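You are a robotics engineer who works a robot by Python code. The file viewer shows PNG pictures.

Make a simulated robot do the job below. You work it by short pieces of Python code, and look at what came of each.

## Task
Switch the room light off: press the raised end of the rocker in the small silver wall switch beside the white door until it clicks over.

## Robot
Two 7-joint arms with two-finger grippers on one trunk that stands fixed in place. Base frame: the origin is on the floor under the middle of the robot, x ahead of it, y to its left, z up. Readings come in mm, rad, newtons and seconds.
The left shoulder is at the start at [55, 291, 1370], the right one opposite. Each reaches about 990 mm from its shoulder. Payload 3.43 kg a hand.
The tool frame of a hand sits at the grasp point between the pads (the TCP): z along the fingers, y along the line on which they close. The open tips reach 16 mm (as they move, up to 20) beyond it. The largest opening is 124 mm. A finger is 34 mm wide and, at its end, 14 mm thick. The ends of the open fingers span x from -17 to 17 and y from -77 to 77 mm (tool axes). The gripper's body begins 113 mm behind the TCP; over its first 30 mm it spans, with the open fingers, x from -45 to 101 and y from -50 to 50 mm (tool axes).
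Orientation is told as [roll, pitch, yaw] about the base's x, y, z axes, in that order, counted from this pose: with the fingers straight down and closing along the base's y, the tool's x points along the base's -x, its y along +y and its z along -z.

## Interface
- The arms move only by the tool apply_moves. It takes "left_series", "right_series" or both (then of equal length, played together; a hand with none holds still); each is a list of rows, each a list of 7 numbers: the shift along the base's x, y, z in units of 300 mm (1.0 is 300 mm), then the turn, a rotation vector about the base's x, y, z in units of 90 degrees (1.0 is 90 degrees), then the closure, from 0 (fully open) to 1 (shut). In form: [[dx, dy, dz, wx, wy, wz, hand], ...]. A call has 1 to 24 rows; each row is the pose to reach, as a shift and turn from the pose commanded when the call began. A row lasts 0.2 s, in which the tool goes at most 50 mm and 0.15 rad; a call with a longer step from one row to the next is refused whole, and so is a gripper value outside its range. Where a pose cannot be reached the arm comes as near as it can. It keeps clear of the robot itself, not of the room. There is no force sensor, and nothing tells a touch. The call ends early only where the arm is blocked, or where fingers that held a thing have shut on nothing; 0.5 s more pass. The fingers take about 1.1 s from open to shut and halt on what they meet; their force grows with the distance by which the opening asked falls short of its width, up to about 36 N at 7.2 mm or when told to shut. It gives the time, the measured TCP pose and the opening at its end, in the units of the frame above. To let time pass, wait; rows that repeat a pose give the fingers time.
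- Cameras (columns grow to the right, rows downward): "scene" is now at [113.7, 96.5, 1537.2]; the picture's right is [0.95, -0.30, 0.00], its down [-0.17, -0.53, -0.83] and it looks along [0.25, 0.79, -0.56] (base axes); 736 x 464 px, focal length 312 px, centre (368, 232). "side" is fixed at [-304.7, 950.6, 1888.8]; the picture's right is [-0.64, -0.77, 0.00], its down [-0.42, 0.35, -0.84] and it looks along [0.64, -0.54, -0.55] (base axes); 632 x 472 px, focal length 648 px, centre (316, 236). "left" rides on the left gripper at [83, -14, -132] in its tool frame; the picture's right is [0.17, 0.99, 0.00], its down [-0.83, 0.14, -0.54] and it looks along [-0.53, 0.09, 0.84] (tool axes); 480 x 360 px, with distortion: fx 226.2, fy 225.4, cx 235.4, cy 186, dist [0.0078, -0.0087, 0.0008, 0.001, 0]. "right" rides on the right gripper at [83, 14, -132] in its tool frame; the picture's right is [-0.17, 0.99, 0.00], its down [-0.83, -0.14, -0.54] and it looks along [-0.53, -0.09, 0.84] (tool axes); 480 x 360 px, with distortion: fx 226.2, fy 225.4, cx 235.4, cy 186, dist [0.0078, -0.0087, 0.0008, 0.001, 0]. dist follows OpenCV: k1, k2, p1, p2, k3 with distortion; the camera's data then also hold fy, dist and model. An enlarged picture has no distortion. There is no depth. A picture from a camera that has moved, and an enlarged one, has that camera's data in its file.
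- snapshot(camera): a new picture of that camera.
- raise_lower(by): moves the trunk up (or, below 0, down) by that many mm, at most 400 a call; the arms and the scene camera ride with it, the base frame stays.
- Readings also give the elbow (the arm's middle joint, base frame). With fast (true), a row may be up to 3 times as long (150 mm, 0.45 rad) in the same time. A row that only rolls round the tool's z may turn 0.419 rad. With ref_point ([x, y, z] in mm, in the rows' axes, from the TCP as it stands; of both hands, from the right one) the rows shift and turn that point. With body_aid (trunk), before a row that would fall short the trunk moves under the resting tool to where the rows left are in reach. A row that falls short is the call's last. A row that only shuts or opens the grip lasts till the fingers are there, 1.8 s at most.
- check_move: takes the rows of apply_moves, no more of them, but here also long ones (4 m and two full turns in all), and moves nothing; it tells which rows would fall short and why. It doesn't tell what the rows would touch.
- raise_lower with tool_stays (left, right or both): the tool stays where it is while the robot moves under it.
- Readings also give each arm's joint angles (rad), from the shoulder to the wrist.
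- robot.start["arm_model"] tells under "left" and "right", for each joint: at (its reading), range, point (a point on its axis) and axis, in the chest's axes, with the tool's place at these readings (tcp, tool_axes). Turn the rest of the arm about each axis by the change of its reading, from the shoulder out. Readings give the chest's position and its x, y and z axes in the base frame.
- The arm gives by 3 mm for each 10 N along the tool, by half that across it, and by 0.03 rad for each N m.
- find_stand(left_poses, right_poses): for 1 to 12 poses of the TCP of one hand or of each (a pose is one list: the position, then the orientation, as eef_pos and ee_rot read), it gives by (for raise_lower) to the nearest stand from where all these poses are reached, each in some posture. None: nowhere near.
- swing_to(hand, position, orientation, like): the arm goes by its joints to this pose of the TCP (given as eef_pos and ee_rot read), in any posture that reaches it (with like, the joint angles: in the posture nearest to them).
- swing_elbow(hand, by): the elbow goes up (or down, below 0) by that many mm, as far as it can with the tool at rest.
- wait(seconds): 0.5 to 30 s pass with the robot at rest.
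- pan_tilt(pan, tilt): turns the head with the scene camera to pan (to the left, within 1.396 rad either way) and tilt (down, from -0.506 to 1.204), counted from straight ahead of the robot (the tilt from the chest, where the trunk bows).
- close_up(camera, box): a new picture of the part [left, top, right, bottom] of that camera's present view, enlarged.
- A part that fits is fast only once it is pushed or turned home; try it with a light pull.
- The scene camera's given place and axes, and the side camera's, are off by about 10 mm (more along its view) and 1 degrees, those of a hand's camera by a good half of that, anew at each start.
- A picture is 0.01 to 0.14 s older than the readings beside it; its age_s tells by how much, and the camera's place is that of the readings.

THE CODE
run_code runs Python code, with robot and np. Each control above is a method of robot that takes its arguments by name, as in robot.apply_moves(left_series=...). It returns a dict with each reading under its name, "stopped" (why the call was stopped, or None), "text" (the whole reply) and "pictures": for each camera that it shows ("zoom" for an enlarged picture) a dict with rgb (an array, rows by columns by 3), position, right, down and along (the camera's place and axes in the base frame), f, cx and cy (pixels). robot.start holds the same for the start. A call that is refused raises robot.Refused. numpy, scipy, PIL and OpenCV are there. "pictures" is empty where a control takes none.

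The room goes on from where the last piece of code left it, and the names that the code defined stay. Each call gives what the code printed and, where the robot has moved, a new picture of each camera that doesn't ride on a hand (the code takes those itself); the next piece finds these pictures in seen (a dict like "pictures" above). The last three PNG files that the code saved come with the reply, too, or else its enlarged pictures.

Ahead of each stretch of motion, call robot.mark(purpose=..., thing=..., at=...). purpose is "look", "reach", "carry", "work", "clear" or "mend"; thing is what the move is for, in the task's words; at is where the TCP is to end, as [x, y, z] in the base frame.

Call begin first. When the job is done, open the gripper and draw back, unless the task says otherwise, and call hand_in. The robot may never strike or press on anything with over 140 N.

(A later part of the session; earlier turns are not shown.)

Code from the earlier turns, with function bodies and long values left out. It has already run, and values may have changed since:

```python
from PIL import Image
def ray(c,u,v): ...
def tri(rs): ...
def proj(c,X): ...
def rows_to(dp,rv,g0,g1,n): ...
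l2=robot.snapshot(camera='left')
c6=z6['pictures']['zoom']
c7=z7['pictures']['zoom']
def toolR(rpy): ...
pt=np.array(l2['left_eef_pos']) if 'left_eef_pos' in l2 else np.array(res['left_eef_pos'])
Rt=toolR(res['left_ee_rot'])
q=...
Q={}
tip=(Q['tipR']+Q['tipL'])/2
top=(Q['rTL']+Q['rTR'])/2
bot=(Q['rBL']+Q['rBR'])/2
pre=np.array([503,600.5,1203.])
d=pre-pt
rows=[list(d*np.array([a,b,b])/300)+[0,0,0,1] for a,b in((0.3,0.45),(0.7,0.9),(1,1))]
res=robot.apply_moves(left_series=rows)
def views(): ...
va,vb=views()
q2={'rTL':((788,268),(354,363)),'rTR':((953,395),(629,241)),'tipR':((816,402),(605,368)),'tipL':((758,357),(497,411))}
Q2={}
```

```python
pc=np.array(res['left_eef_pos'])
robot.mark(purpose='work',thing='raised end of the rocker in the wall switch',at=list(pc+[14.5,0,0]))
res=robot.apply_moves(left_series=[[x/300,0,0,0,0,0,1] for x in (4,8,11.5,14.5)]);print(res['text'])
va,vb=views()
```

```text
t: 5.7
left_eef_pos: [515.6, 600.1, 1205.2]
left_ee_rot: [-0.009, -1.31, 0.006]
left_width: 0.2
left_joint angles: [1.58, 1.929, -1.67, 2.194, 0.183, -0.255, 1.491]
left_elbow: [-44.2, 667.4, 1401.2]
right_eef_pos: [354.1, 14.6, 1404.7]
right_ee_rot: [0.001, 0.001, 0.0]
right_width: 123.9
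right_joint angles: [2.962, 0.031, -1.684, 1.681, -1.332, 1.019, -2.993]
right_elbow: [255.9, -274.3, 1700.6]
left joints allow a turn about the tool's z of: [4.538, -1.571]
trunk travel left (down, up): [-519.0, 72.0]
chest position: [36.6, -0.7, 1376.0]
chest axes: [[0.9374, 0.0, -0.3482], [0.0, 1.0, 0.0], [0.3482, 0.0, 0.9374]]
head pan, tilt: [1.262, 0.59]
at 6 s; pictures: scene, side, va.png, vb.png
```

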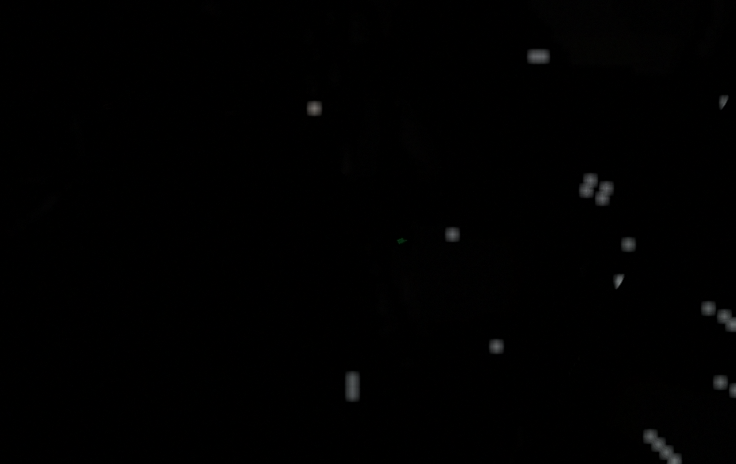

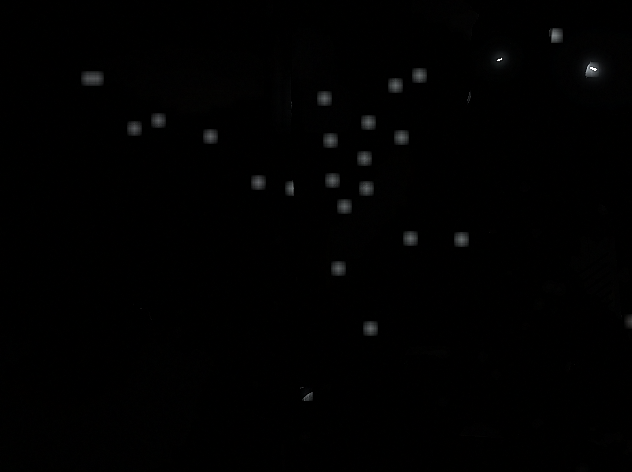

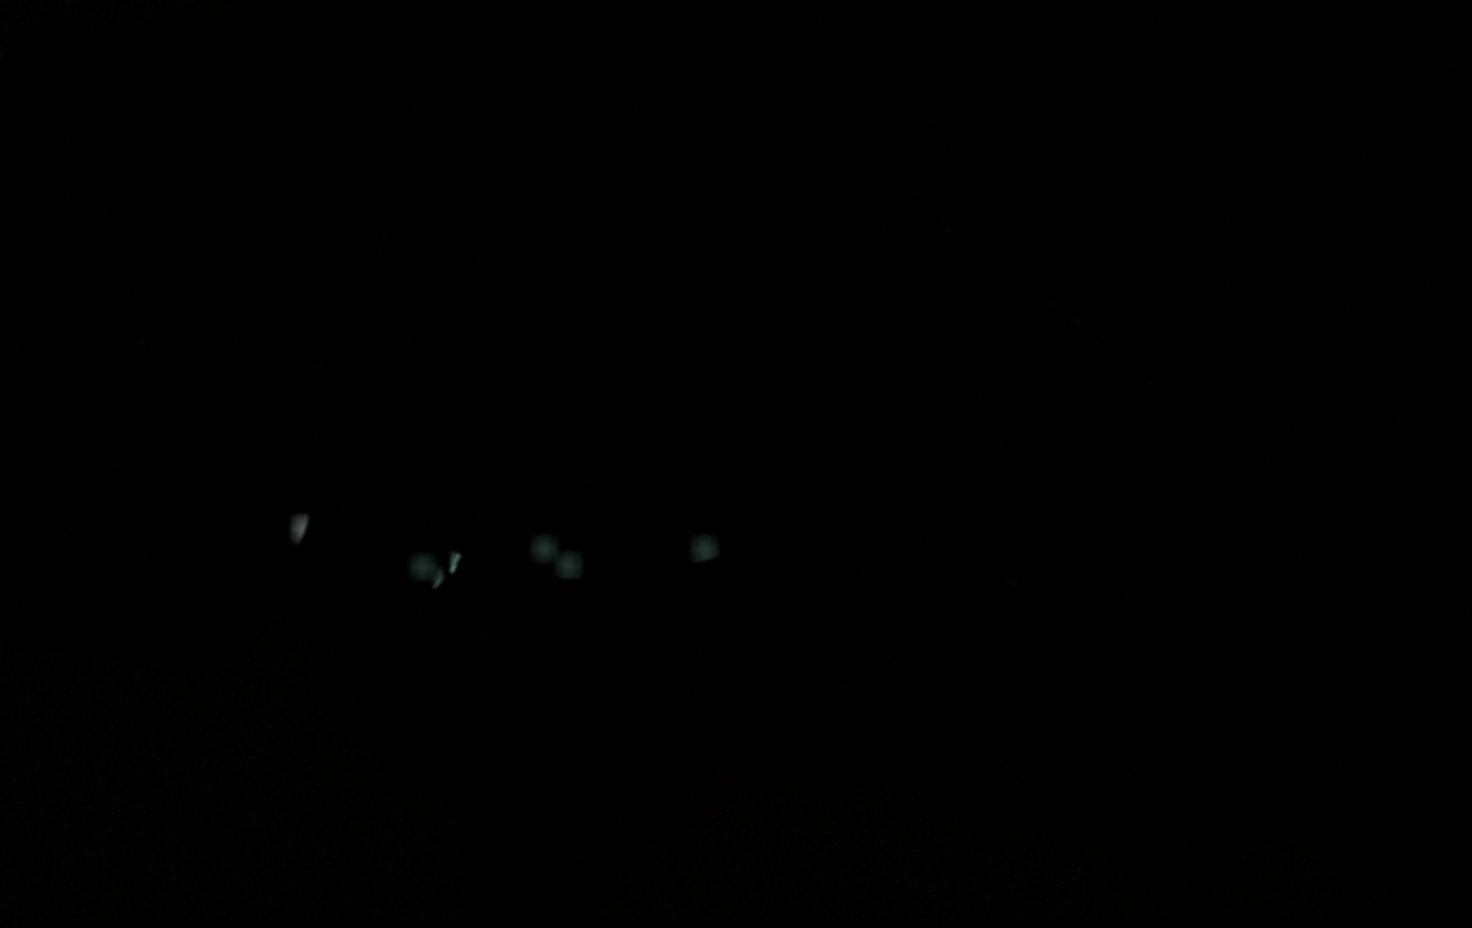

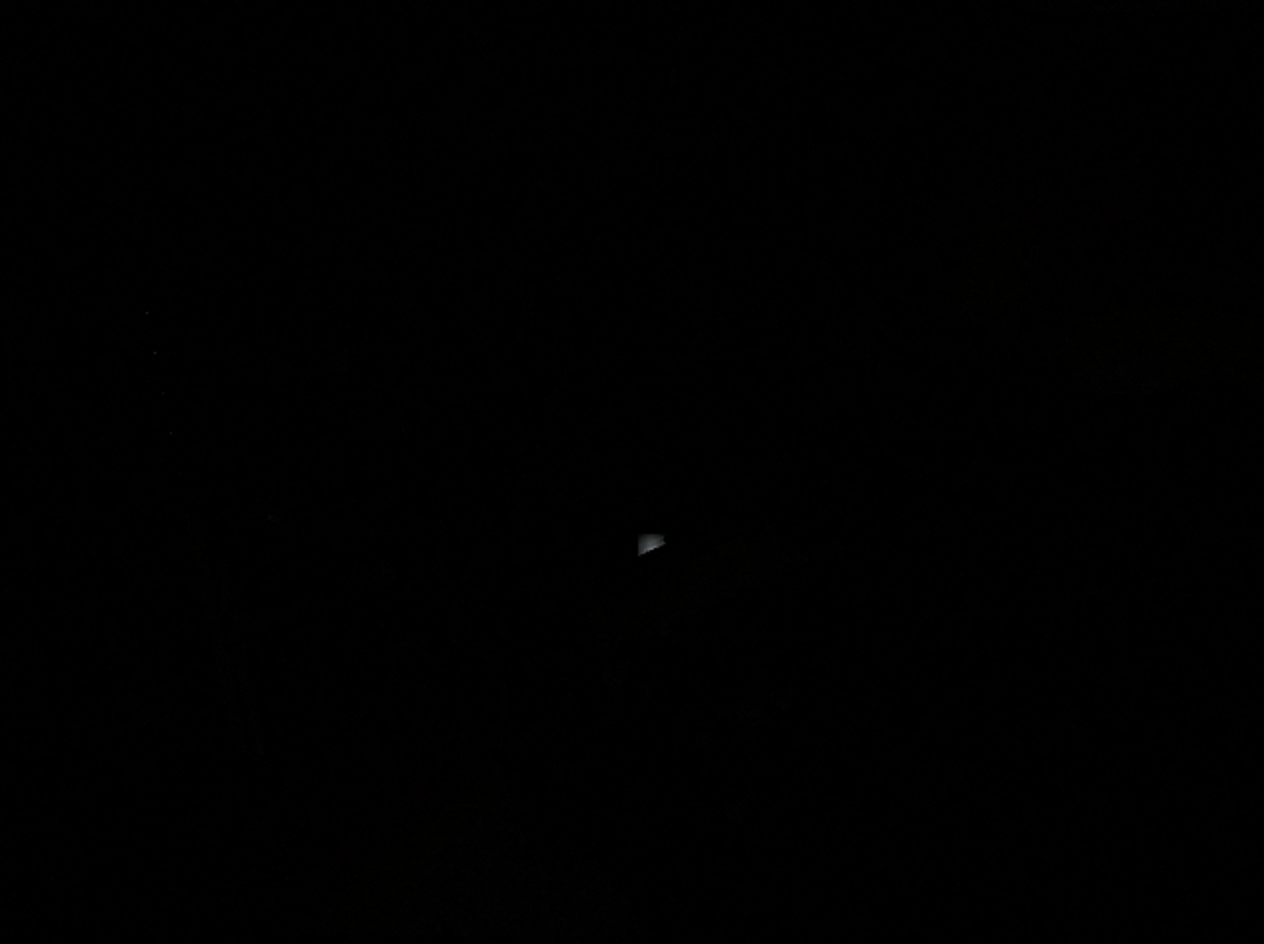

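```python
pc=np.array(res['left_eef_pos'])
rows=[[-x/300,0,0,0,0,0,g] for x,g in ((12,1),(32,1),(56,0.8),(80,0.6),(100,0.4),(114,0.2),(120,0))]
ck=robot.check_move(left_series=rows)['text'];print(ck)
if 'every row is in reach' in ck:
    robot.mark(purpose='clear',thing='wall switch',at=list(pc+[-118,0,0]))
    res=robot.apply_moves(left_series=rows);print(res['text'])
    for cam in('scene','side','left'):
        im=robot.snapshot(camera=cam)['pictures'][cam]['rgb'];print(cam,im.mean())
    Image.fromarray(im).save('l3.png')
```

```text
every row is in reach
t: 7.5
left_eef_pos: [393.5, 599.8, 1203.4]
left_ee_rot: [0.006, -1.307, -0.005]
left_width: 123.9
left_joint angles: [1.546, 2.248, -1.838, 2.367, 0.323, -0.079, 1.37]
left_elbow: [-151.9, 608.7, 1439.5]
right_eef_pos: [353.9, 14.6, 1404.8]
right_ee_rot: [0.001, 0.001, 0.0]
right_width: 123.9
right_joint angles: [2.964, 0.031, -1.684, 1.679, -1.332, 1.019, -2.995]
right_elbow: [255.9, -274.3, 1700.6]
left joints allow a turn about the tool's z of: [4.363, -1.571]
trunk travel left (down, up): [-519.0, 72.0]
chest position: [36.6, -0.7, 1375.8]
chest axes: [[0.9373, 0.0, -0.3486], [0.0, 1.0, 0.0], [0.3486, 0.0, 0.9373]]
head pan, tilt: [1.262, 0.59]
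scene 1.0013011072588707
side 1.5137924175784883
left 0.9833777006172839
at 8 s; pictures: scene, side, l3.png
```

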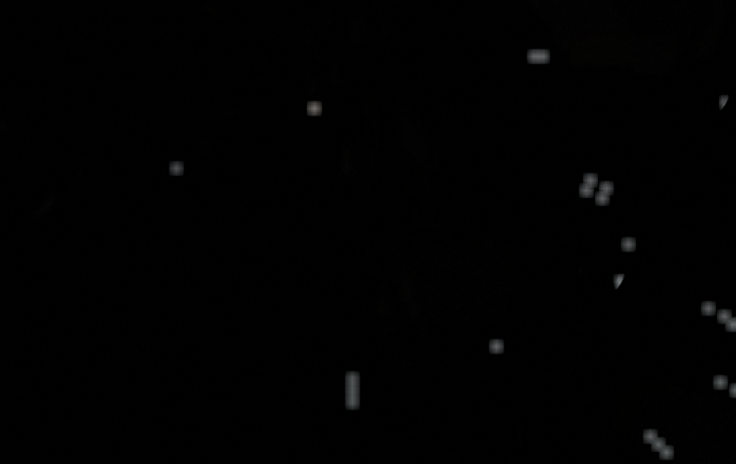

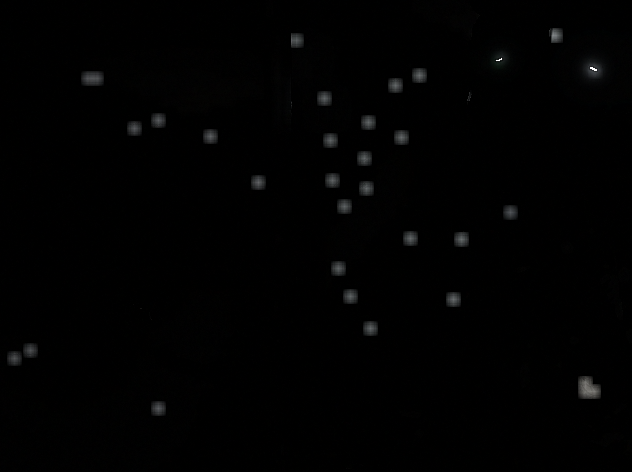

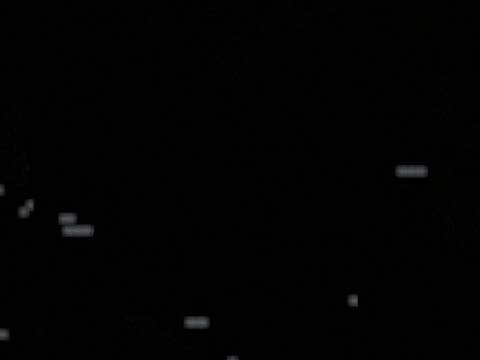

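Request:
hand_in()

```text
Handed in.
```

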